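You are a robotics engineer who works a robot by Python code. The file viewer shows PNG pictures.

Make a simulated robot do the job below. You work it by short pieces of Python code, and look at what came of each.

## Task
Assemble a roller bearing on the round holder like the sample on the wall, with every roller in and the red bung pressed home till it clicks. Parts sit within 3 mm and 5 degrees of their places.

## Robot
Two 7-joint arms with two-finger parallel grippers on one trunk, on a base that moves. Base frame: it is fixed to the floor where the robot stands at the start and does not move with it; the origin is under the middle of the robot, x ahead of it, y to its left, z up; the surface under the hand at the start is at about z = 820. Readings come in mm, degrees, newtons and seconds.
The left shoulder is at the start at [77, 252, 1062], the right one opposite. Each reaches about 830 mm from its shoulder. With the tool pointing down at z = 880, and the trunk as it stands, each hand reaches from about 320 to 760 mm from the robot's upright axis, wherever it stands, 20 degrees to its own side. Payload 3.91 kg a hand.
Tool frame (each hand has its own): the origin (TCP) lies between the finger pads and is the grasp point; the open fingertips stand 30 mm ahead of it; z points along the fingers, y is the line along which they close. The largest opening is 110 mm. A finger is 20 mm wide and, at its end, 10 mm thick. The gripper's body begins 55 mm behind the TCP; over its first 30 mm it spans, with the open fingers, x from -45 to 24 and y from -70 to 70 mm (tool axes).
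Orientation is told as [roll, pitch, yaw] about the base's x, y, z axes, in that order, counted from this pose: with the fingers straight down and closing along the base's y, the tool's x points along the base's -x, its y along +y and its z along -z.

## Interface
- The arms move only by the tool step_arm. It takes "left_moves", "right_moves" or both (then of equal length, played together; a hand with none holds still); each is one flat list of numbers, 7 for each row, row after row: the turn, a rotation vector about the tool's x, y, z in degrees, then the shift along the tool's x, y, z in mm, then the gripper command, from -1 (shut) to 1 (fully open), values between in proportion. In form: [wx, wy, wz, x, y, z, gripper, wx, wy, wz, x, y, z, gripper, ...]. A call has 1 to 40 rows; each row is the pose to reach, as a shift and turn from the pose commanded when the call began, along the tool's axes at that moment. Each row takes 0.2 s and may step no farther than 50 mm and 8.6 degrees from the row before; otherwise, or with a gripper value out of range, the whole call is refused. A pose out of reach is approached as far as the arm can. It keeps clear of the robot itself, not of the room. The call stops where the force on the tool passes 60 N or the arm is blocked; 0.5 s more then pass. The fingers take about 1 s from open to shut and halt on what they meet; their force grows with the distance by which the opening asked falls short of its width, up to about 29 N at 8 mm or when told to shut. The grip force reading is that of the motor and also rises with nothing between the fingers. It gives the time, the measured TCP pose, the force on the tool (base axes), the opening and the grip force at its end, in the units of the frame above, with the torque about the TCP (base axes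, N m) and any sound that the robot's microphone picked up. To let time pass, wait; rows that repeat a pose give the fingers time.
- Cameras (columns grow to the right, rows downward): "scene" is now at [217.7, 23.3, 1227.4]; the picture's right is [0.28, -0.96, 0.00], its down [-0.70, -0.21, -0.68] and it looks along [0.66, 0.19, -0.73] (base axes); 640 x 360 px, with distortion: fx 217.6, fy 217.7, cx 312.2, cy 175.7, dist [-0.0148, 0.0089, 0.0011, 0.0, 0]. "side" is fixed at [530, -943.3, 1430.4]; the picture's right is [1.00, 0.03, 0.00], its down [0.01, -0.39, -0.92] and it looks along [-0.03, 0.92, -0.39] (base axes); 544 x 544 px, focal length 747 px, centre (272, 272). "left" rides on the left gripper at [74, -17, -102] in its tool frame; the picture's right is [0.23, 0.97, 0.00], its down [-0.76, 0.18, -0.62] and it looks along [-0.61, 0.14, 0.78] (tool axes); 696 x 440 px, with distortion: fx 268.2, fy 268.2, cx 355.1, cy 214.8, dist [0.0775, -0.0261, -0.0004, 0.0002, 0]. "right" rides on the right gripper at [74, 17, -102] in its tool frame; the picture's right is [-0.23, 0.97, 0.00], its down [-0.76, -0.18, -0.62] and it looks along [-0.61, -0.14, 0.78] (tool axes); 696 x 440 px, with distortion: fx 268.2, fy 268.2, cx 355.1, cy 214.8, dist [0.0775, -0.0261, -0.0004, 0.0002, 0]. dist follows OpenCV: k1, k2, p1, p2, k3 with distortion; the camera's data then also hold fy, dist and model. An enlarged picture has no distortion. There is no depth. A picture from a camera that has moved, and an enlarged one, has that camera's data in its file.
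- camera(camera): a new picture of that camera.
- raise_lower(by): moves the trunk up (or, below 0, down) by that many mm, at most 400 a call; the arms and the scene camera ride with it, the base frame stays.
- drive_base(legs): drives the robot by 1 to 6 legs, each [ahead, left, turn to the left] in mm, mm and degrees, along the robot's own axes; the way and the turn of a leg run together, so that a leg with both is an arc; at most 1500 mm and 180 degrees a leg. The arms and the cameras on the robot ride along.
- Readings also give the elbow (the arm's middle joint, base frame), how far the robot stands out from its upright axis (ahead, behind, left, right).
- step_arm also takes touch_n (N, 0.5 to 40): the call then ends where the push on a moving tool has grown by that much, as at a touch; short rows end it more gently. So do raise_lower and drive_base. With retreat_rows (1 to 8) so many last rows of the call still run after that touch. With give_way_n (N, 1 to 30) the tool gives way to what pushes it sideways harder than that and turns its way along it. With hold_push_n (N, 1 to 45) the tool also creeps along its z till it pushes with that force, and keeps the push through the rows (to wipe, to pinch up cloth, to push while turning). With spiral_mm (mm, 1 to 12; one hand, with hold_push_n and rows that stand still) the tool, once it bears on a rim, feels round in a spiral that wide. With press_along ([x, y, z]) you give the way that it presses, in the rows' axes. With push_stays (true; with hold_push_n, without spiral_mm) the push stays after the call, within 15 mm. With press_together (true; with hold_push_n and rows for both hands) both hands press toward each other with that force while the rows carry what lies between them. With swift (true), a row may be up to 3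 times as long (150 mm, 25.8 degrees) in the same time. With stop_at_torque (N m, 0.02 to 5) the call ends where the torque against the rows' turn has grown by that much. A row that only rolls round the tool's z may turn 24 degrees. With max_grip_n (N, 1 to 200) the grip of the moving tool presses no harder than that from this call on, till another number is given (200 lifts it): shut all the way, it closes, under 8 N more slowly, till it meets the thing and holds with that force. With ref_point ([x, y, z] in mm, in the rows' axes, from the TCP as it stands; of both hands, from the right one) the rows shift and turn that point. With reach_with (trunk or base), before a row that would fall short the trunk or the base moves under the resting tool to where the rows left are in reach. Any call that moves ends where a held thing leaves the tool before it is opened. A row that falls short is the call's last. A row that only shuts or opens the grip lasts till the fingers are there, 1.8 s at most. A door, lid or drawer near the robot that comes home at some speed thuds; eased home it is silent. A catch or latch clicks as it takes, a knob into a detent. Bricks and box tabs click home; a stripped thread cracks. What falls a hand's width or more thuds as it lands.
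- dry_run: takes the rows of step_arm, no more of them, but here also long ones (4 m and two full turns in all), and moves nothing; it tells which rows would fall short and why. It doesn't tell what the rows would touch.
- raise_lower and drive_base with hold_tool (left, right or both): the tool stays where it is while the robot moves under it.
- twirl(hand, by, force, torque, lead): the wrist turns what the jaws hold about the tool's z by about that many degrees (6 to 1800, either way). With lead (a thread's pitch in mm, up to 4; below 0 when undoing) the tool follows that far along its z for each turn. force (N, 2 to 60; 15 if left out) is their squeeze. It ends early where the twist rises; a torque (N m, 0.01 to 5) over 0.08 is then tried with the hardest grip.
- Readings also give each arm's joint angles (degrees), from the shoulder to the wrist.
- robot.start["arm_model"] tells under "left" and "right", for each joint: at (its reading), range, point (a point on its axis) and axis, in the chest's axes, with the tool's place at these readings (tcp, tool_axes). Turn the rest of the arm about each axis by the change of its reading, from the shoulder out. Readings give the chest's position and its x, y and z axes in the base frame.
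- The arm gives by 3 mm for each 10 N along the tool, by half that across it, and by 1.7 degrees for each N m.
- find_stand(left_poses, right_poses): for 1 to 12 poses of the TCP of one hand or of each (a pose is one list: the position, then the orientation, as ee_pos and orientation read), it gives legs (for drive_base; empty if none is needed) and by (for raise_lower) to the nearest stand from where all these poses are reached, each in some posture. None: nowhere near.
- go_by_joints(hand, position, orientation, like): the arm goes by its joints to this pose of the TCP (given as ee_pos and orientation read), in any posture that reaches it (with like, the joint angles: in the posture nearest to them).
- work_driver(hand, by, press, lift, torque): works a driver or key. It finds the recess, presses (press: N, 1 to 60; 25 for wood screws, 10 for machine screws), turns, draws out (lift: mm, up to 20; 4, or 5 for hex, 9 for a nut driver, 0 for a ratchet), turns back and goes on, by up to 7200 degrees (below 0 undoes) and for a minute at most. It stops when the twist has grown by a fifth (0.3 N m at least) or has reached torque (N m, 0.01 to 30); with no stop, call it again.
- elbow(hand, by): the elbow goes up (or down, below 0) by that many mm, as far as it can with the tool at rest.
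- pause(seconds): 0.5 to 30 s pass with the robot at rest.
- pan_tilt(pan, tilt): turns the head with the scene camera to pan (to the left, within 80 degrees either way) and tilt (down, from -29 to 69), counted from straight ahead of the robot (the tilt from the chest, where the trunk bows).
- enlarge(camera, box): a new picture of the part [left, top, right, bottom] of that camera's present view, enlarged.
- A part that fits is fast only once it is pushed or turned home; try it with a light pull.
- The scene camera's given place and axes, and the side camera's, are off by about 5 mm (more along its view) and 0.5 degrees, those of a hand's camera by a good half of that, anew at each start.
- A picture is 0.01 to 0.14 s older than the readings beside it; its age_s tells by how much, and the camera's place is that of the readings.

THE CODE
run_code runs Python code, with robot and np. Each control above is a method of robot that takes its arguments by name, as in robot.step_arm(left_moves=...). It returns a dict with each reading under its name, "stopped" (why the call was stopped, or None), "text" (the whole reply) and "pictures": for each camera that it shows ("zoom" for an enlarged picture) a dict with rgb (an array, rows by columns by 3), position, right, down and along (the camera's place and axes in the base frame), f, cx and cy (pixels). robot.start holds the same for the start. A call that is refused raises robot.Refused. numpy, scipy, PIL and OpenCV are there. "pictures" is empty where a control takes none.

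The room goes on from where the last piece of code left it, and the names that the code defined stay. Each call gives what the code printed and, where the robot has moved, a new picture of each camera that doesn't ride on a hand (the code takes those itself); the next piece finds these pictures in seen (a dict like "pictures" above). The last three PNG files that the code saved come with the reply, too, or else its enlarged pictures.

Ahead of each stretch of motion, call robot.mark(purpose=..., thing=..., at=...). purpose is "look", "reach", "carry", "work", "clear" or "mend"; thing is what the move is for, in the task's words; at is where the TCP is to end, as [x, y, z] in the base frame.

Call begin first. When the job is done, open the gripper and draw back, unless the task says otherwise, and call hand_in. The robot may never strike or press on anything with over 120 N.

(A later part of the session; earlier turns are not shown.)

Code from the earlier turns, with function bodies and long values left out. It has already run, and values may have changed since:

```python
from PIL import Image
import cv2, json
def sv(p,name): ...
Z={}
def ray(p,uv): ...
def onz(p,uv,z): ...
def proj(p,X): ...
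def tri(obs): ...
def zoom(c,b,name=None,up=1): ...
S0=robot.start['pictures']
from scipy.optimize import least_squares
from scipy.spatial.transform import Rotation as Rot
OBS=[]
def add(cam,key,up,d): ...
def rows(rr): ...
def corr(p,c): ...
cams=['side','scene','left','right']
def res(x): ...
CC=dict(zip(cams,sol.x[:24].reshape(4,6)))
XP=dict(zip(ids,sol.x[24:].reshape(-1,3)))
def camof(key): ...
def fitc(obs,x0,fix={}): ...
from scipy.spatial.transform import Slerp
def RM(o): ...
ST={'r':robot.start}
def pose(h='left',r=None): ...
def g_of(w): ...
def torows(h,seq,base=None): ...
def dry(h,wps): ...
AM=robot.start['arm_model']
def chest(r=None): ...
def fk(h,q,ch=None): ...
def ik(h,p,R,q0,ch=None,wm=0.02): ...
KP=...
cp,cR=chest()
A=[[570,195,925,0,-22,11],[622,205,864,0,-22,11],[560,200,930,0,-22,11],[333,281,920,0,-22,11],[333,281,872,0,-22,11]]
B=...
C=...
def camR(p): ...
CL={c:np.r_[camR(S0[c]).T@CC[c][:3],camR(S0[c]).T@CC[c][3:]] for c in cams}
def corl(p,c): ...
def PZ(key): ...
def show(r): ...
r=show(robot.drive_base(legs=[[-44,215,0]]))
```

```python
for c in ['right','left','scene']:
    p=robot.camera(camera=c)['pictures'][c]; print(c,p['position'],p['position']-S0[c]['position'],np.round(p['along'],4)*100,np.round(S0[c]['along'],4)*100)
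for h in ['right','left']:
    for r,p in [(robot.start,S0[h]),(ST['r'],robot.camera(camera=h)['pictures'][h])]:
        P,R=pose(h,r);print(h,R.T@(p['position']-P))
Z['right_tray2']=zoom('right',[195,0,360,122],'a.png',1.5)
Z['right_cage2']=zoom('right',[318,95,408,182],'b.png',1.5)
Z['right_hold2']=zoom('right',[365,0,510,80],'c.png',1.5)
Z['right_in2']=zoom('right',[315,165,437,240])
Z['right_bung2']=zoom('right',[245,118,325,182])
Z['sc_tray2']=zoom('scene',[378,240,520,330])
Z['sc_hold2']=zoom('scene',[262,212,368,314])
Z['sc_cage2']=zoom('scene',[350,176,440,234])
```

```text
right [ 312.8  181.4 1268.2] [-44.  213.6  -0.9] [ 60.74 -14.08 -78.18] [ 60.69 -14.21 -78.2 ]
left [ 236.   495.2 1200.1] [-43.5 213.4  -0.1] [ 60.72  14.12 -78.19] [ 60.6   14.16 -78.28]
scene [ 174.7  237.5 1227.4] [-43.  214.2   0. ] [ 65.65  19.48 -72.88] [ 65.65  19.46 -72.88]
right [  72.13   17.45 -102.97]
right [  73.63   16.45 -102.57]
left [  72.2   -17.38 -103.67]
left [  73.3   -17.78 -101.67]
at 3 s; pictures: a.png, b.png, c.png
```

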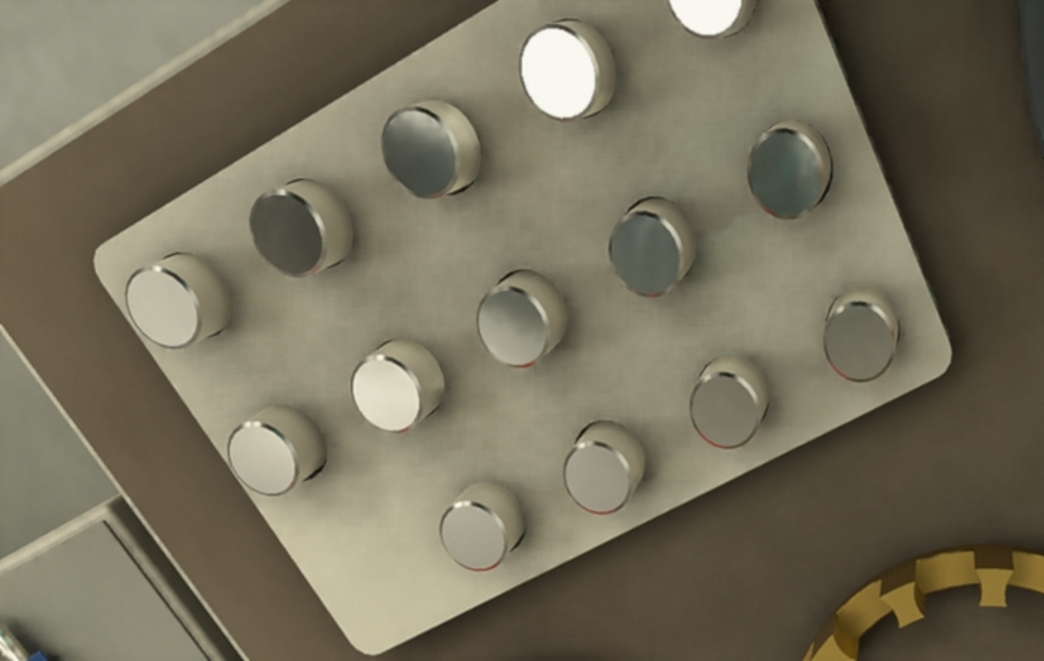

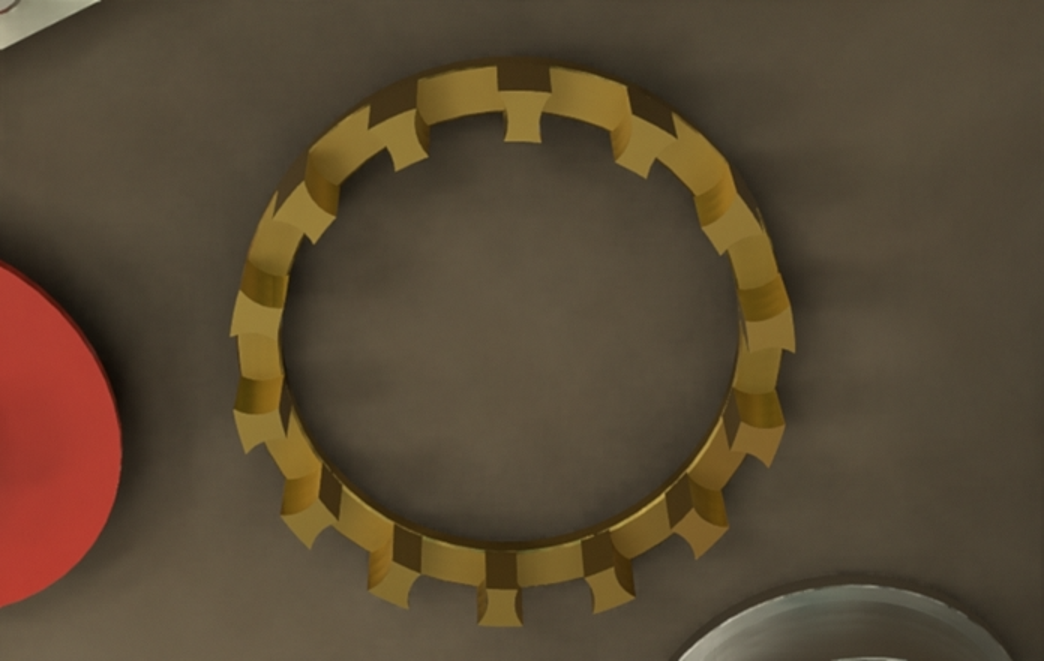

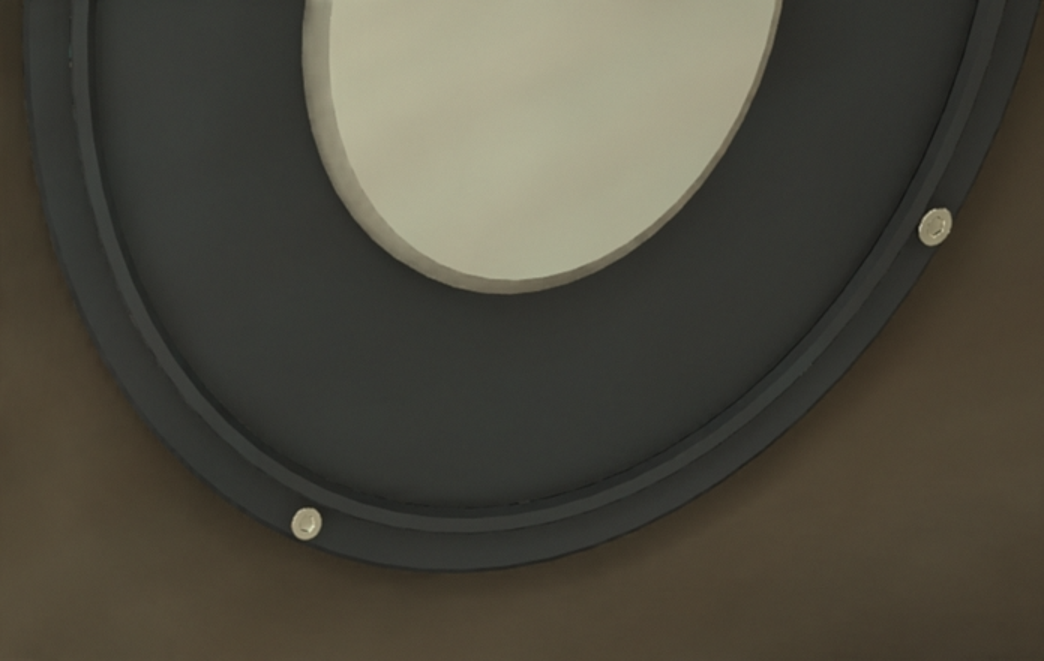

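```python
def addnear(key,up,l,pref):
    ks=[k for k in XP if k[0]==pref];uv=proj(PZ(key),[XP[k] for k in ks])*up
    D=np.linalg.norm(np.array(l)[:,None]-uv[None],axis=2);print(key,D.min(1).round())
    add(camof(key),key,up,{ks[i]:u for i,u in zip(D.argmin(1),l)})
addnear('right_tray2',1.5,[(558,72),(417,152),(286,234),(161,307),(787,175),(645,253),(513,324),(386,393),(261,457),(860,340),(724,409),(597,476),(473,536)],'r')
addnear('right_cage2',1.5,[(524,116),(645,148),(731,224),(770,333),(757,441),(702,532),(611,590),(500,607),(396,585),(308,524),(257,428),(256,318),(304,213),(402,139)],'p')
addnear('right_hold2',1.5,[(306,524),(935,227)],'s')
def station(c,p): return (c,)+tuple(np.round(p['position'],1))
def bundle():
    global XP,CL,SC
    ids=sorted({o[2] for o in OBS});sts=sorted({station(o[0],o[1]) for o in OBS})
    grp={}
    for c,p,i,uv in OBS: grp.setdefault(id(p),[c,p,[],[]]);grp[id(p)][2].append(ids.index(i));grp[id(p)][3].append(uv)
    n=len(sts)
    def res(x):
        C=x[:24].reshape(4,6);S=x[24:24+6*n].reshape(n,6);X=x[24+6*n:].reshape(-1,3);r=[]
        for c,p,ii,uv in grp.values():
            r+=list(((proj(corl(p,C[cams.index(c)]+S[sts.index(station(c,p))]),X[ii])-uv)/0.6).ravel())
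        for j,s in enumerate([1,1,.55,.55]): r+=list(C[j,:3]/(np.array([3.5,3.5,5])*s))+list(C[j,3:]/(.35*s))
        r+=list((S[:,:3]/.5).ravel())+list((S[:,3:]/.06).ravel())
        for g in 'rspq':
            ii=[i for i,k in enumerate(ids) if k[0]==g]
            if ii: z=X[ii,2]; r+=list((z-z.mean())/0.05)
        return np.array(r)
    x0=np.r_[np.array([CL[c] for c in cams]).ravel(),np.zeros(6*n),np.array([XP[k] for k in ids]).ravel()]
    s=least_squares(res,x0,loss='soft_l1',f_scale=2)
    CL=dict(zip(cams,s.x[:24].reshape(4,6)));SC=dict(zip(sts,s.x[24:24+6*n].reshape(n,6)));XP=dict(zip(ids,s.x[24+6*n:].reshape(-1,3)))
    sd=np.sqrt(np.diag(np.linalg.inv(s.jac.T@s.jac)))
    print('rms',np.sqrt(np.mean(s.fun**2)).round(2),'max',np.abs(s.fun).max().round(1));print(CL);print('sd right',sd[18:24],'pt',sd[-3:])
    print('holder',np.mean([XP[f's{i}'] for i in range(4)],0),'cage',np.mean([XP[f'p{i}'] for i in range(14)],0),'r12',XP['r12'])
bundle()
def PZ(key): c=camof(key);return corl(Z[key],CL[c]+SC.get(station(c,Z[key]),0))
from scipy.ndimage import map_coordinates,gaussian_filter
def circ(c,r,ang,tilt=(0,0)):
    a=np.radians(ang);d=np.stack([r*np.cos(a),r*np.sin(a),0*a],1)
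    return np.array(c[:3])+d@Rot.from_rotvec(np.radians([tilt[0],tilt[1],0])).as_matrix().T
def overlay(p,circs=(),pts=(),name='a.png',up=1.5):
    im=cv2.resize(np.asarray(p['rgb']).astype(np.uint8),None,fx=up,fy=up,interpolation=cv2.INTER_CUBIC)
    for c in circs:
        for u in proj(p,circ(c,c[3],np.arange(0,360,5. if c[3]>20 else 15),c[4:6] if len(c)>4 else (0,0)))*up-0.5:
            if np.abs(u).max()<1e4: cv2.circle(im,tuple(int(v*16) for v in u),16,(0,255,0),-1,cv2.LINE_AA,4)
    for X in pts:
        u=proj(p,X)[0]*up-0.5
        if np.abs(u).max()<1e4: cv2.circle(im,tuple(int(v*16) for v in u),32,(255,0,255),-1,cv2.LINE_AA,4)
    Image.fromarray(im).save(name)
def zat(key,X,R,name=None,up=1.5):
    c=camof(key);p=corl(robot.camera(camera=c)['pictures'][c],CL[c]);H,W=p['rgb'].shape[:2]
    uv=proj(p,np.vstack([circ(np.array(X)+[0,0,dz],R,np.arange(0,360,15.)) for dz in(-12,12)]))
    b=np.r_[np.clip(uv.min(0),0,[W-20,H-20]),np.clip(uv.max(0),20,[W,H])]
    Z[key]=zoom(c,b,name,up);return PZ(key)
inn=fitc([('side_in',1.8,[(62,225),(646,248),(345,102),(360,367)]),('sc_in',1.6,[(57,215),(444,200),(265,81),(235,333)])],[620,180,855,47]);print('inner top',inn)
overlay(PZ('right_in2'),[inn[0]])
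print('knob',tri([(PZ('side_s'),(144,280)),(PZ('sc_s'),(306,229)),(PZ('right_s'),(640/1.6,213/1.6))]))
```

```text
right_tray2 [10.  8.  9. 11.  9.  9. 12. 11. 11. 10. 10. 10. 10.]
right_cage2 [ 9.  7. 10.  9. 11. 10. 12. 12. 11. 10.  9. 10. 14. 13.]
right_hold2 [7. 8.]
rms 0.92 max 4.0
{'side': array([ 0.79, -3.88, -4.51, -0.06,  0.08,  0.21]), 'scene': array([-0.87, -1.66,  0.91, -0.02, -0.09,  0.  ]), 'left': array([-0.07, -1.27,  2.08, -0.12, -0.33, -0.15]), 'right': array([-0.14, -0.15, -0.44, -0.11,  0.05, -0.11])}
sd right [1.36 1.37 1.76 0.11 0.1  0.1 ] pt [1.62 1.47 2.14]
holder [340.25 282.44 832.07] cage [502.29 149.   844.08] r12 [357.84  61.82 849.88]
inner top (array([630.21, 206.16, 853.14,  47.18]), 0.29)
knob (array([ 642.69,  229.74, 1035.41]), [0.35, 1.15, 1.34])
at 3 s; pictures: a.png
```

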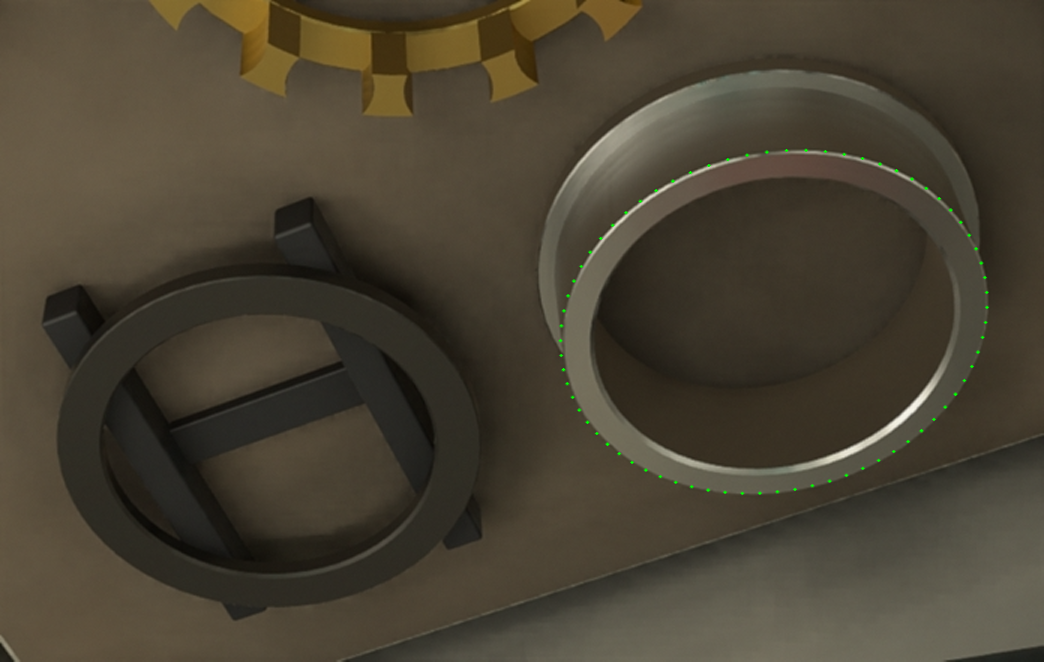

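```python
P,R=pose('right')
MT=np.mean([pose('right',r)[1].T@camR(p) for r,p in [(robot.start,S0['right']),(ST['r'],Z['right_in2'])]],0)
u_,_,v_=np.linalg.svd(MT);MT=u_@v_;print(np.round(MT.T,4)*100)
def toolcam(p,c=None):
    q=dict(p);q['position']=np.array([74,17,-102.]);q['right'],q['down'],q['along']=MT.T
    return corl(q,CL['right'] if c is None else c)
Z['right_fa']=zoom('right',[205,165,295,240]);Z['right_fb']=zoom('right',[440,118,530,193])
for k,s,n in [('right_fa',-1,'a.png'),('right_fb',1,'b.png')]:
    overlay(toolcam(Z[k]),pts=[[x,s*y,z] for x in(-10,10) for y in (55,65) for z in (30,20,10,0)],name=n)
p=zat('side_f',P+[0,0,-10],70)
overlay(p,pts=[P+R@[x,y,30] for x in(-10,10) for y in (55,-65)],name='c.png')
```

```text
[[-22.69  97.39   0.03]
 [-76.13 -17.71 -62.37]
 [-60.74 -14.18  78.16]]
at 3 s; pictures: a.png, b.png, c.png
```

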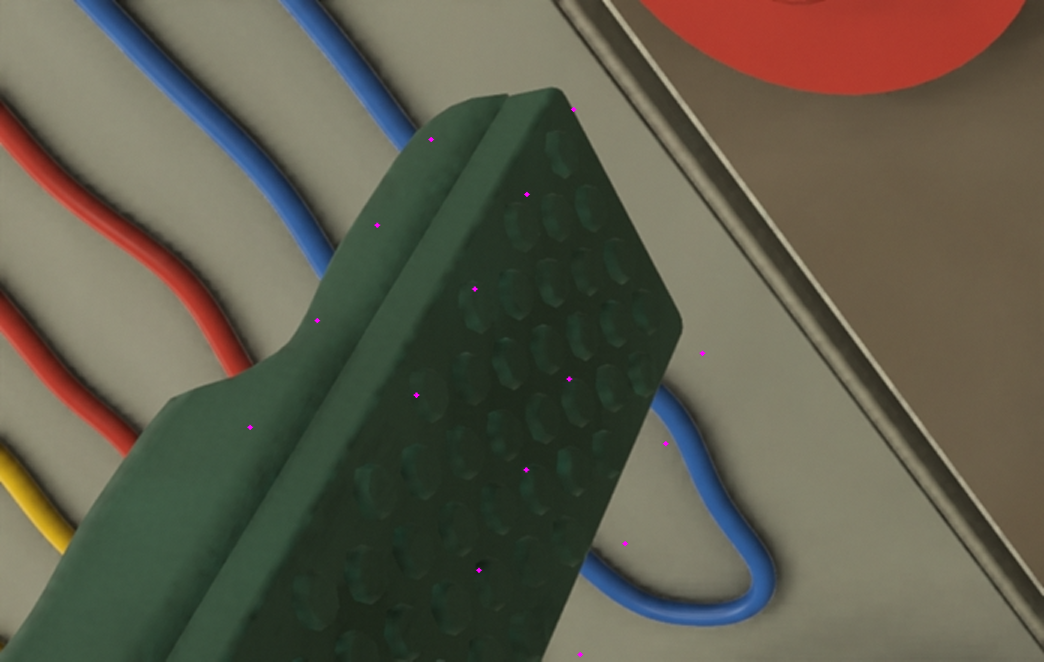

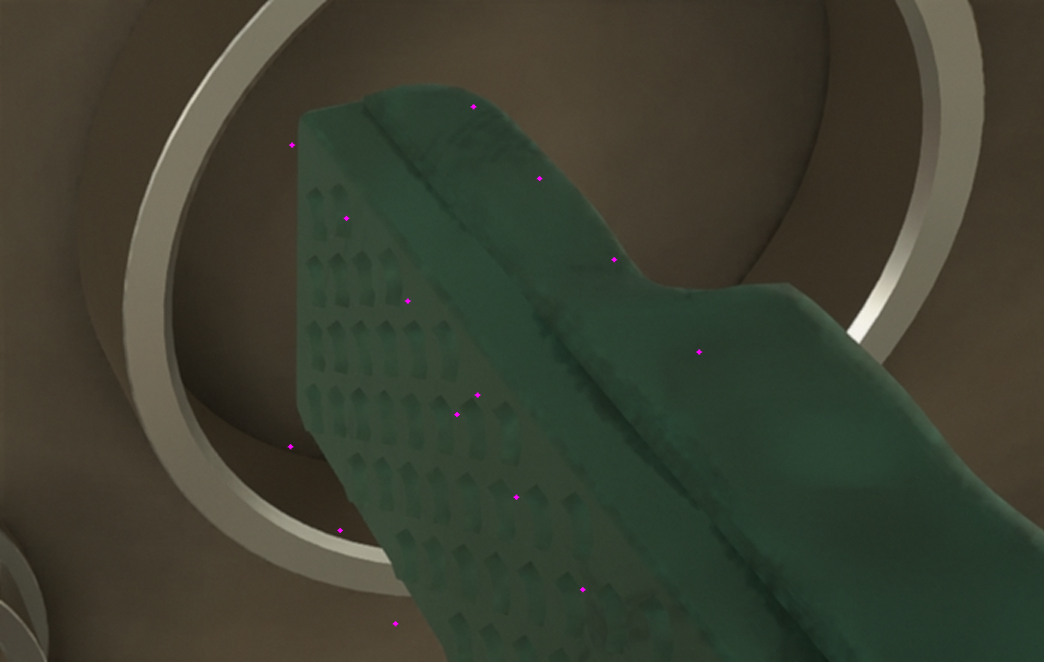

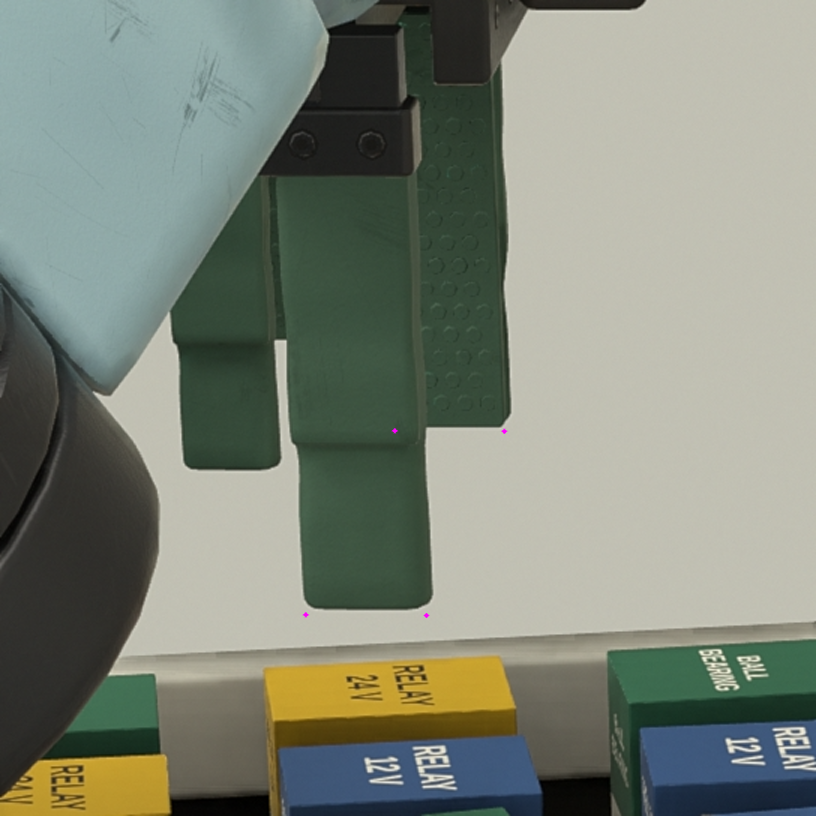

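```python
NOM=np.array([73.6,17.2,-102.3])
def toolcam(p,c=None):
    q=dict(p);q['position']=NOM.copy();q['right'],q['down'],q['along']=MT.T
    return corl(q,CL['right'] if c is None else c)
FT=[('right_fa',[10,-55,30],(561,87)),('right_fa',[-10,-55,30],(685,323)),('right_fb',[10,55,30],(299,113)),('right_fb',[-10,55,30],(297,412))]
SF=[('side_f',P+R@[-10,55,30],np.array((504,427))/1.5)]
def bundle():
    global XP,CL,SC
    ids=sorted({o[2] for o in OBS});sts=sorted({station(o[0],o[1]) for o in OBS})
    grp={}
    for c,p,i,uv in OBS: grp.setdefault(id(p),[c,p,[],[]]);grp[id(p)][2].append(ids.index(i));grp[id(p)][3].append(uv)
    n=len(sts)
    def res(x):
        C=x[:24].reshape(4,6);S=x[24:24+6*n].reshape(n,6);X=x[24+6*n:].reshape(-1,3);r=[]
        for c,p,ii,uv in grp.values():
            r+=list(((proj(corl(p,C[cams.index(c)]+S[sts.index(station(c,p))]),X[ii])-uv)/0.7).ravel())
        for k,Xt,uv in FT: r+=list((proj(toolcam(Z[k],C[3]),Xt)[0]-np.array(uv)/1.5)/3)
        for k,Xw,uv in SF: r+=list((proj(corl(Z[k],C[0]),Xw)[0]-uv)/2.5)
        for j,s in enumerate([1,1,.55,.55]): r+=list(C[j,:3]/(np.array([3.5,3.5,5])*s))+list(C[j,3:]/(.35*s))
        for j,st in enumerate(sts):
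            k=.02 if st[0]=='side' else 1
            r+=list(S[j,:3]/.5/k)+list(S[j,3:]/.06/k)
        for g in 'rspq':
            ii=[i for i,k in enumerate(ids) if k[0]==g]
            if ii: z=X[ii,2]; r+=list((z-z.mean())/0.05)
        return np.array(r)
    x0=np.r_[np.array([CL[c] for c in cams]).ravel(),np.zeros(6*n),np.array([XP[k] for k in ids]).ravel()]
    s=least_squares(res,x0,loss='soft_l1',f_scale=2)
    CL=dict(zip(cams,s.x[:24].reshape(4,6)));SC=dict(zip(sts,s.x[24:24+6*n].reshape(n,6)));XP=dict(zip(ids,s.x[24+6*n:].reshape(-1,3)))
    sd=np.sqrt(np.diag(np.linalg.inv(s.jac.T@s.jac)))
    print('rms',np.sqrt(np.mean(s.fun**2)).round(2),'max',np.abs(s.fun).max().round(1));print(CL);print('sd right',sd[18:24],'pt',sd[-3:])
    print('holder',np.mean([XP[f's{i}'] for i in range(4)],0),'cage',np.mean([XP[f'p{i}'] for i in range(14)],0),'r12',XP['r12'])
bundle()
print([proj(toolcam(Z[k]),Xt)[0]*1.5-uv for k,Xt,uv in FT])
inn=fitc([('side_in',1.8,[(62,225),(646,248),(345,102),(360,367)]),('sc_in',1.6,[(57,215),(444,200),(265,81),(235,333)])],[620,180,855,47]);print('inner top',inn)

CMD={'p':np.array([386.0,164.6,1166.0]),'R':RM([0.05,0,-0.05]),'w':110.}
LOG=[]
def path(wps,v=190,acc=450,wv=32,blend=25):
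    """wps: list of (pos, R or rpy or None, width or None[, speed]); gives smooth rows at 0.2 s"""
    P=[CMD['p']];Rs=[CMD['R']];W=[CMD['w']];Vs=[]
    for w in wps:
        P.append(np.array(w[0],float));o=w[1]
        Rs.append(Rs[-1] if o is None else (np.array(o) if np.ndim(o)==2 else RM(o)));W.append(W[-1] if w[2] is None else w[2]);Vs.append(w[3] if len(w)>3 else v)
    RR=Rot.from_matrix(np.array(Rs));L=[]
    for i in range(len(wps)):
        a=np.degrees((RR[i].inv()*RR[i+1]).magnitude());L.append(max(np.linalg.norm(P[i+1]-P[i]),a/wv*Vs[i],0.05))
    S=np.r_[0,np.cumsum(L)];s=np.linspace(0,S[-1],600);P=np.array(P)
    def pos(t):
        for i in range(1,len(wps)):
            b=min(blend,L[i-1]*.45,L[i]*.45)
            if abs(t-S[i])<b:
                a=P[i]+(P[i-1]-P[i])*b/L[i-1];c=P[i]+(P[i+1]-P[i])*b/L[i];u=(t-S[i]+b)/(2*b)
                return (1-u)**2*a+2*u*(1-u)*P[i]+u*u*c
        return np.array([np.interp(t,S,P[:,k]) for k in range(3)])
    vm=np.array(Vs,float)[np.clip(np.searchsorted(S,s)-1,0,len(Vs)-1)];ds=s[1];vm[0]=vm[-1]=0
    for i in range(1,len(s)): vm[i]=min(vm[i],np.sqrt(vm[i-1]**2+2*acc*ds))
    for i in range(len(s)-2,-1,-1): vm[i]=min(vm[i],np.sqrt(vm[i+1]**2+2*acc*ds))
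    T=np.r_[0,np.cumsum(2*ds/(vm[1:]+vm[:-1]))];n=max(1,int(np.ceil(T[-1]/0.2)))
    ss=np.clip(np.interp(np.arange(1,n+1)*T[-1]/n,T,s),0,S[-1]);sl=Slerp(S,RR)
    return [(pos(t),sl(t).as_matrix(),np.interp(t,S,W)) for t in ss]
def run(seq,quiet=False,**kw):
    r=robot.step_arm(right_moves=torows('right',seq,(CMD['p'],CMD['R'])),**kw)
    ST['r']=r
    if not quiet or r['stopped']: show(r)
    P,R=pose('right')
    if r['stopped'] or 'hold_push_n' in kw or 'give_way_n' in kw: CMD.update(p=P,R=R,w=seq[-1][2])
    else:
        CMD.update(p=np.array(seq[-1][0]),R=seq[-1][1],w=seq[-1][2])
        e=np.r_[P-CMD['p'],np.degrees(Rot.from_matrix(R@CMD['R'].T).as_rotvec())];LOG.append(np.r_[CMD['p'],e])
        if not quiet: print('  meas-cmd',e)
    return r
def go(*wps,quiet=False,**kw):
    pk={k:kw.pop(k) for k in('v','acc','wv','blend') if k in kw}
    return run(path(list(wps),**pk),quiet=quiet,**kw)
def grip(w,n=1,**kw): return run([(CMD['p'],CMD['R'],w)]*n,**kw)
Ri=RM([0,-23,11]);G=np.array([*inn[0][:2],inn[0][2]-10]);Ti=G-20*Ri[:,2];pre=Ti-55*Ri[:,2]
print(Ti,pre)
seq=path([(pre-40*Ri[:,2],Ri,110),(pre,Ri,110)]);print(len(seq),robot.dry_run(right_moves=torows('right',seq,(CMD['p'],CMD['R'])))['text'])
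robot.mark(purpose='reach',thing='inner ring',at=list(Ti))
run(seq)
p=zat('right_in3',inn[0][:3],62);overlay(p,[inn[0]],name='a.png')
zoom('side',[230,150,450,370],'b.png',1.6)
```

```text
rms 0.81 max 3.5
{'side': array([ 1.74, -3.11, -3.3 , -0.05,  0.08,  0.18]), 'scene': array([ 0.01, -1.88,  2.08, -0.01, -0.14, -0.01]), 'left': array([-0.93, -0.85,  3.03, -0.1 , -0.3 , -0.16]), 'right': array([-0.15,  1.15,  1.2 , -0.03,  0.06, -0.14])}
sd right [0.34 0.34 0.37 0.11 0.1  0.09] pt [0.67 0.88 1.3 ]
holder [341.17 281.88 831.77] cage [503.06 148.64 843.82] r12 [358.83  61.44 849.57]
[array([-1.03, -5.78]), array([5.81, 6.75]), array([-1.47, -3.13]), array([-1.51,  5.85])]
inner top (array([630.78, 205.8 , 852.93,  47.13]), 0.28)
[623.11 204.31 861.34] [602.02 200.21 911.97]
11 every row is in reach
t 5.3 stop None pos [601.9, 200.8, 911.8] ori [0.2, -23.1, 11.0] F [-0.1, 0.1, -0.2] T [-0.04, 0.03, -0.04] w 110.1 0.0
  > right joints allow a turn about the tool's z of: [320.0, -40.0]
  meas-cmd [-0.12  0.59 -0.17  0.2  -0.06  0.08]
at 5 s; pictures: scene, side, a.png, b.png
```

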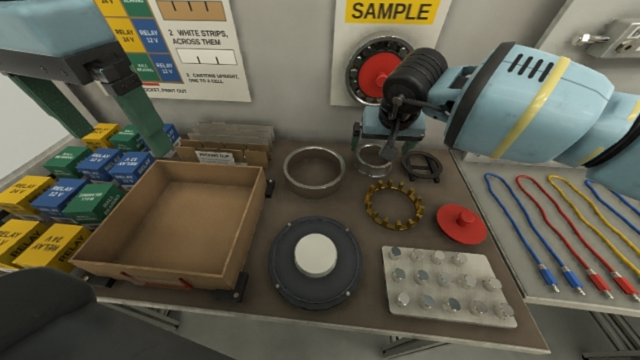

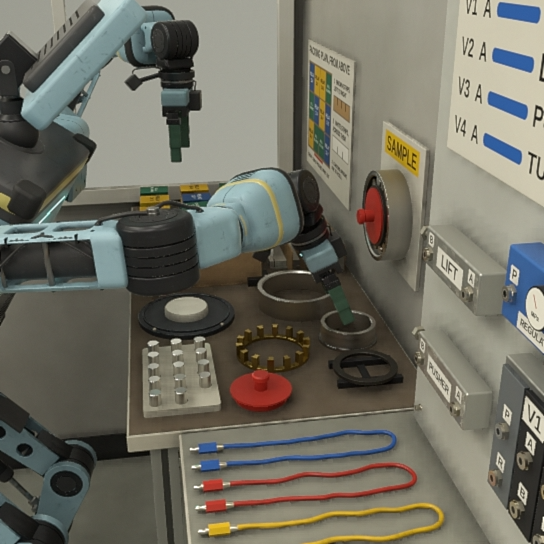

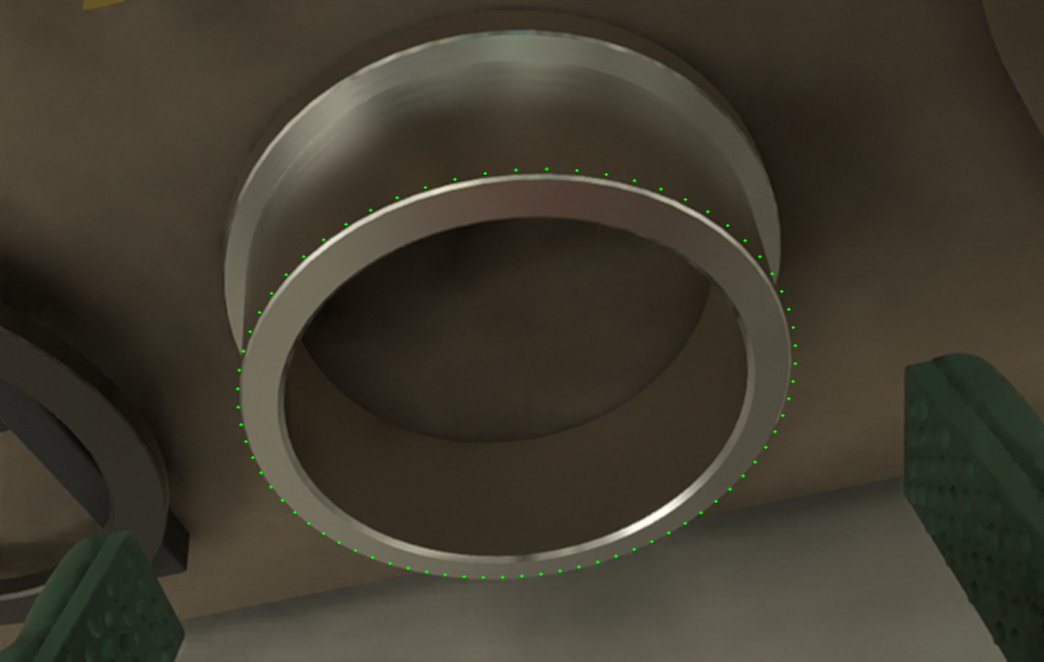

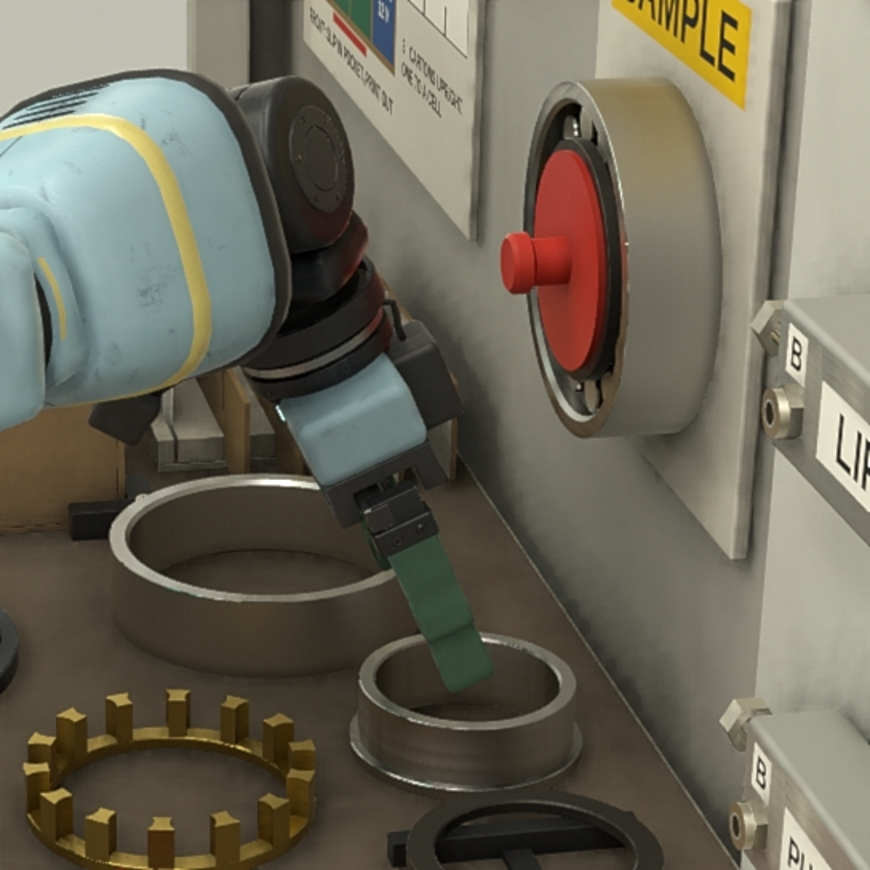

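```python
cg=np.mean([XP[f'p{i}'] for i in range(14)],0)
zat('right_cage3',cg,66)
Ti=Ti+[0.5,0,-0.5]
go((Ti,None,106),v=90)
r=grip(0)
if 90<r['right_gripper_width']<96:
    HC=np.mean([XP[f's{i}'] for i in range(4)],0)
    off=Ti-np.array([*inn[0][:2],0])-[0.5,0,0]
    Th=np.array([HC[0],HC[1],0])+off+[0,0,8]
    robot.mark(purpose='carry',thing='inner ring',at=list(Th))
    go((Ti+[-12,-2,55],None,0,110),(Th+[15,-3,50],None,0),(Th+[0,0,24],None,0,70))
    p=zat('right_h4',HC+[0,0,20],90);overlay(p,[[HC[0],HC[1],inn[0][2]+32,47]],[XP[f's{i}'] for i in range(4)],name='a.png')
    p=zat('side_h4',HC+[0,0,20],90);overlay(p,[[HC[0],HC[1],inn[0][2]+32,47]],[XP[f's{i}'] for i in range(4)],name='b.png',up=1.8)
```

```text
t 6.8 stop None pos [623.7, 205.6, 860.2] ori [0.2, -22.8, 10.9] F [0.5, -0.5, 0.1] T [-0.02, -0.03, 0.0] w 106.0 0.0
  > right joints allow a turn about the tool's z of: [320.0, -40.0]
  meas-cmd [ 0.09  1.29 -0.64  0.14  0.23 -0.02]
t 8.1 stop None pos [623.6, 205.8, 860.2] ori [0.2, -22.8, 10.9] F [0.4, -0.2, -0.4] T [0.04, -0.01, -0.02] w 93.7 28.7
  > right_mean force: [0.2, 0.2, 0.07]
  > right joints allow a turn about the tool's z of: [320.0, -40.0]
  meas-cmd [-0.01  1.49 -0.64  0.14  0.23 -0.02]
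t 11.2 stop None pos [333.5, 283.0, 893.4] ori [0.2, -22.8, 10.9] F [0.4, 0.2, -5.9] T [-0.03, 0.05, -0.03] w 93.7 29.1
  > right joints allow a turn about the tool's z of: [260.0, -100.0]
  meas-cmd [-0.    2.61  0.56  0.14  0.23 -0.02]
at 11 s; pictures: scene, side, a.png, b.png
```

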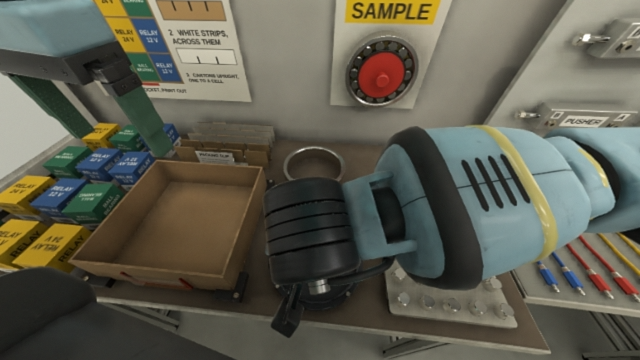

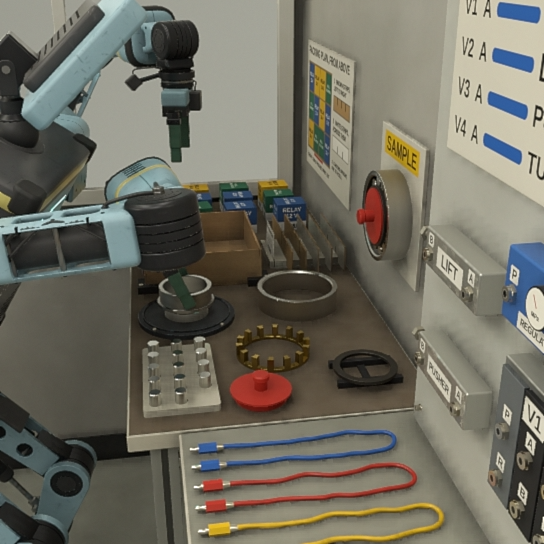

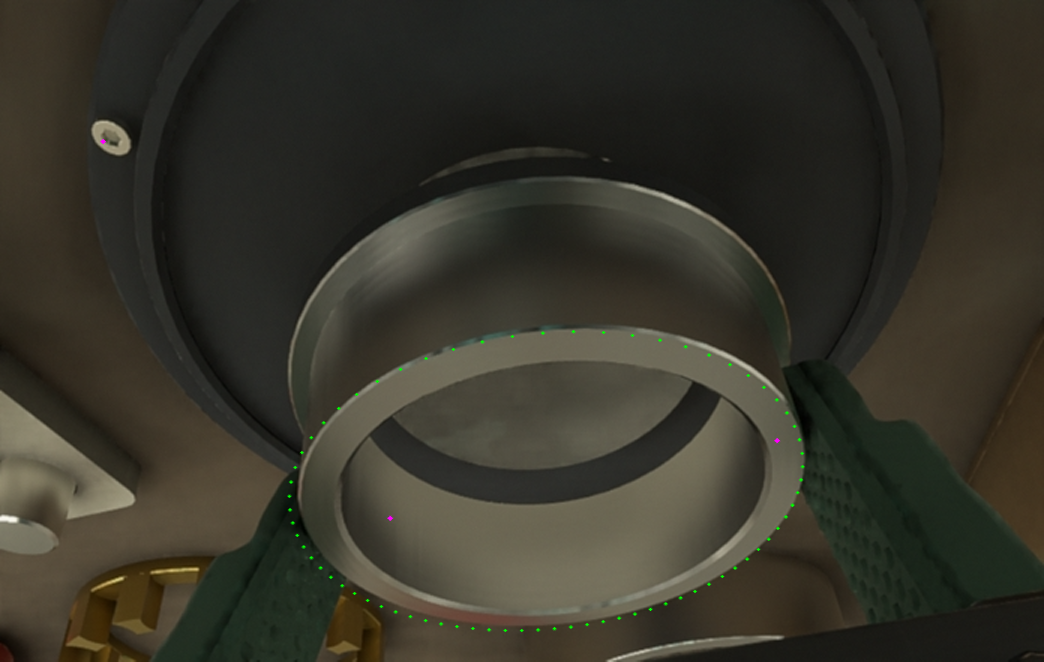

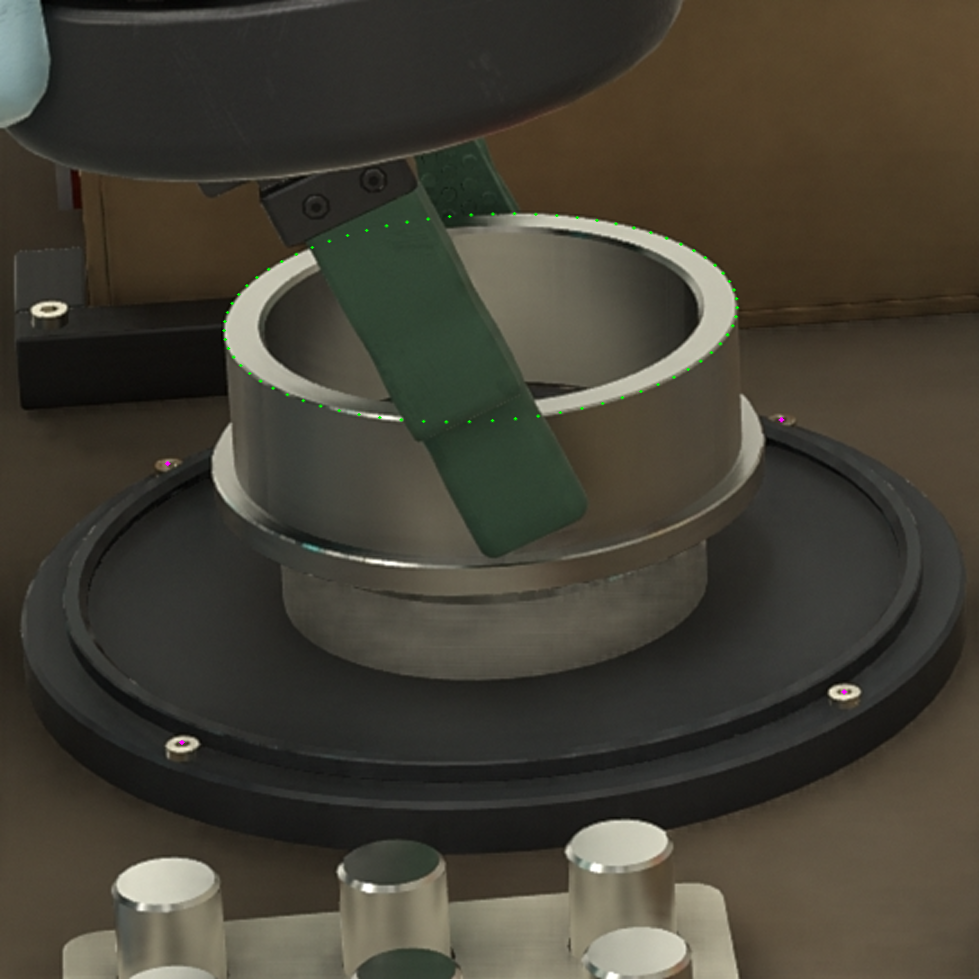

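```python
def edges(p,X,Xo,sr=8,pol=0,sig=1.0):
    """for model points X (with Xo a point just outside), the strongest edge along the normal"""
    if '_g' not in p: p['_g']=gaussian_filter(np.asarray(p['rgb']).astype(float),(sig,sig,0))
    g=p['_g'];H,W=g.shape[:2];uv=proj(p,X);n=Xo/np.linalg.norm(Xo,axis=1,keepdims=True)
    t=np.arange(-sr,sr+.01,.5);pts=uv[:,None]+t[None,:,None]*n[:,None]
    ok=(pts.min(1)>1).all(1)&(pts[...,0].max(1)<W-1)&(pts[...,1].max(1)<H-1)
    pr=np.stack([map_coordinates(g[...,k],[pts[...,1]-.5,pts[...,0]-.5],order=1,mode='nearest') for k in range(3)],-1)
    d=np.gradient(pr,axis=1)*2
    m=np.linalg.norm(d,axis=2)/1.73 if pol==0 else pol*d.mean(2)
    j=np.clip(m.argmax(1),1,len(t)-2);i=np.arange(len(j));a,b,c=m[i,j-1],m[i,j],m[i,j+1]
    tt=t[j]+.5*np.clip(.5*(a-c)/(a-2*b+c-1e-9),-1,1)
    return uv+tt[:,None]*n,n,ok&(b>1.2)&(j>1)&(j<len(t)-2)
def cedges(p,c,r,ang,tilt=(0,0),sr=8,pol=0):
    X=circ(c,r,ang,tilt);uv=proj(p,X);tg=proj(p,circ(c,r,ang+.1,tilt))-uv;n=np.c_[tg[:,1],-tg[:,0]]
    n*=np.sign(((proj(p,circ(c,r+.1,ang,tilt))-uv)*n).sum(1))[:,None]
    e,n,ok=edges(p,X,n,sr,pol);return ang[ok],e[ok],n[ok]
def fitrings(items,x0,free=(0,1,2),srs=(10,5,3),pr=False):
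    """x=[x,y,z,dr,tx,ty]; items: (pic, r, dz, angles, polarity)"""
    x=np.r_[np.array(x0,float),np.zeros(6-len(x0))];free=list(free)
    def cen(x,dz): return x[:3]+Rot.from_rotvec(np.radians([x[4],x[5],0])).apply([0,0,dz])
    for sr in srs:
        E=[cedges(p,cen(x,dz),r+x[3],np.array(a,float),x[4:6],sr,pol) for p,r,dz,a,pol in items]
        def f(v):
            y=x.copy();y[free]=v
            return np.concatenate([((proj(p,circ(cen(y,dz),r+y[3],a,y[4:6]))-e)*n).sum(1) for (p,r,dz,_,_),(a,e,n) in zip(items,E) if len(a)])
        s=least_squares(f,x[free],loss='cauchy',f_scale=max(.6,sr/5));x[free]=s.x
    if pr: print('  fit',x,'n',[len(e[0]) for e in E],'med',np.median(np.abs(s.fun)).round(2))
    return x
ALL=np.arange(0,360,3.)
ph=PZ('right_h4');ps=PZ('side_h4')
print('ring side');fitrings([(ps,47,-.3,ALL,-1)],[*HC[:2],885],free=(0,2,3,4,5),pr=True)
print('ring hand');rh=fitrings([(ph,47,-.3,ALL,-1)],[*HC[:2],885],free=(0,1,2),pr=True)
pf=zat('right_h4b',HC,95);overlay(pf,[[*HC[:2],832.8,79.5],[*HC[:2],829.3,87.5]],[XP[f's{i}'] for i in range(4)],name='a.png')
overlay(ph,[[*rh[:3],47]],name='b.png')
P,R=pose('right');print('tcp by cam pose',Z['right_h4']['position']-R@NOM,'cmd',CMD['p'])
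pt=zat('right_tray4',XP['r11'],75);overlay(pt,[],[XP[k] for k in XP],name='c.png')
```

```text
ring side
  fit [341.11 281.88 885.25  -0.14   0.07  -0.2 ] n [101] med 0.13
ring hand
  fit [341.33 283.07 883.81   0.     0.     0.  ] n [111] med 0.31
tcp by cam pose [334.66 281.79 892.66] cmd [333.5  280.39 892.84]
at 11 s; pictures: a.png, b.png, c.png
```

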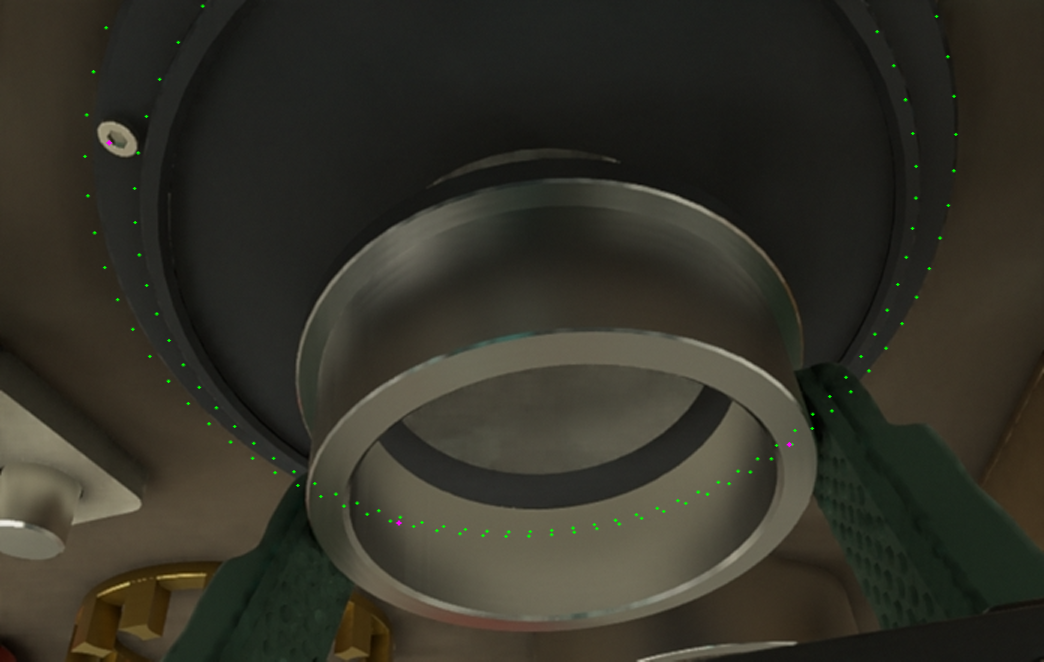

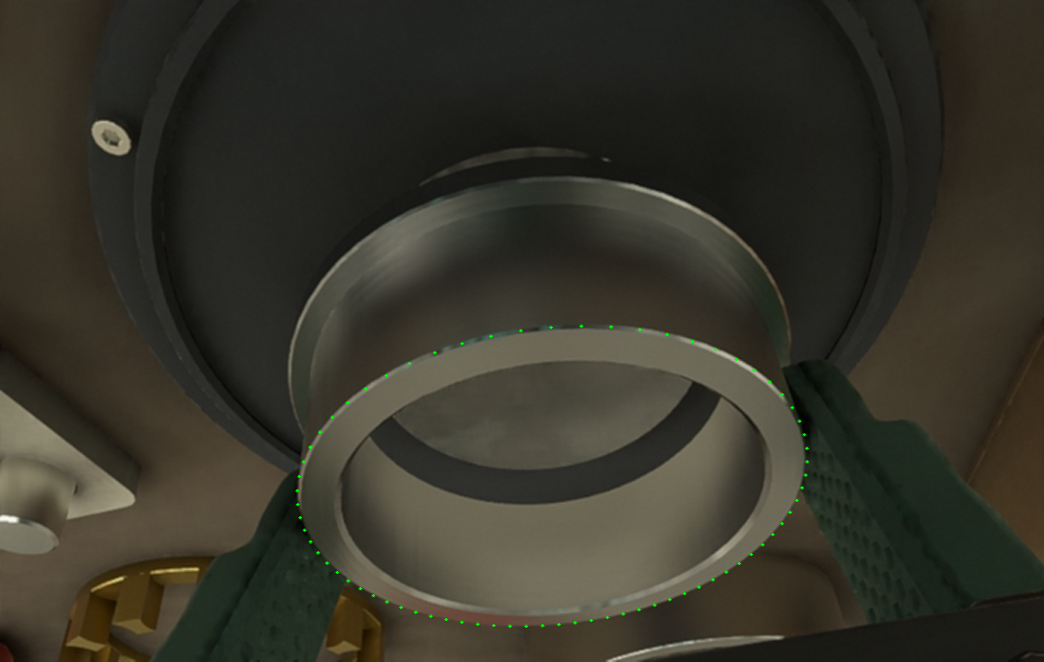

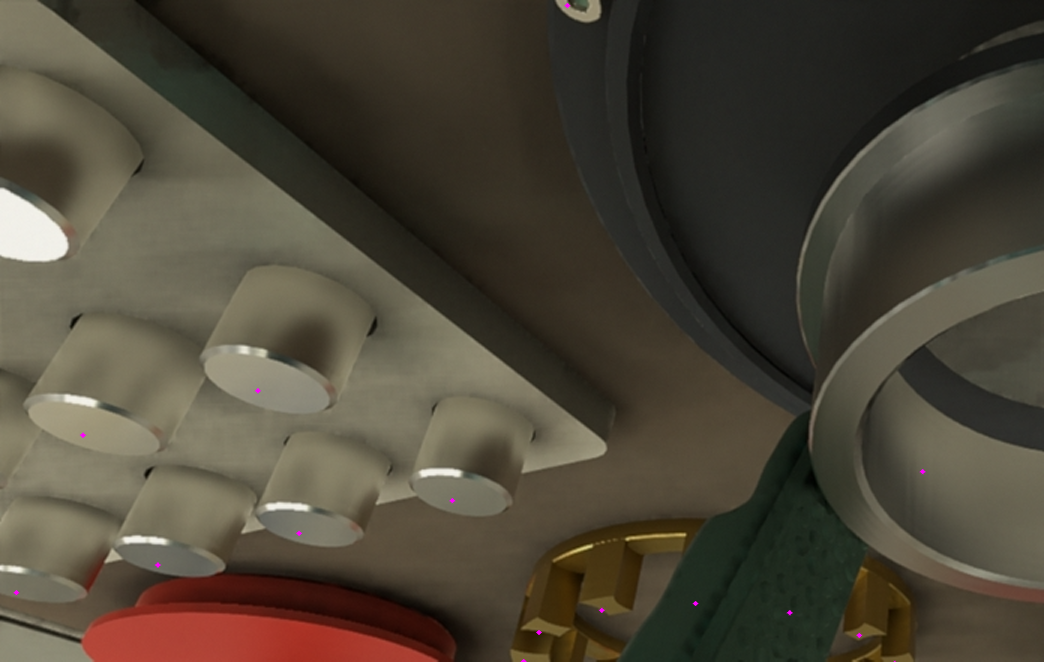

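```python
r=go((CMD['p']+[0,-0.4,-24.6],None,0),v=40,touch_n=12)
p=zat('side_h5',HC+[0,0,15],90);x=fitrings([(p,47,-.3,ALL,-1)],[*HC[:2],861.3],free=(0,2,4,5),pr=True);overlay(p,[[*x[:3],47]],name='a.png',up=1.8)
```

```text
t 12.5 stop None pos [332.8, 281.6, 869.6] ori [0.3, -23.0, 10.9] F [1.0, 0.4, 1.5] T [-0.23, 0.14, 0.05] w 93.8 29.3
  > right joints allow a turn about the tool's z of: [260.0, -100.0]
  meas-cmd [-0.7   1.61  1.36  0.27  0.05  0.02]
  fit [341.02 281.88 862.65   0.     0.09  -0.29] n [107] med 0.26
at 13 s; pictures: scene, side, a.png
```

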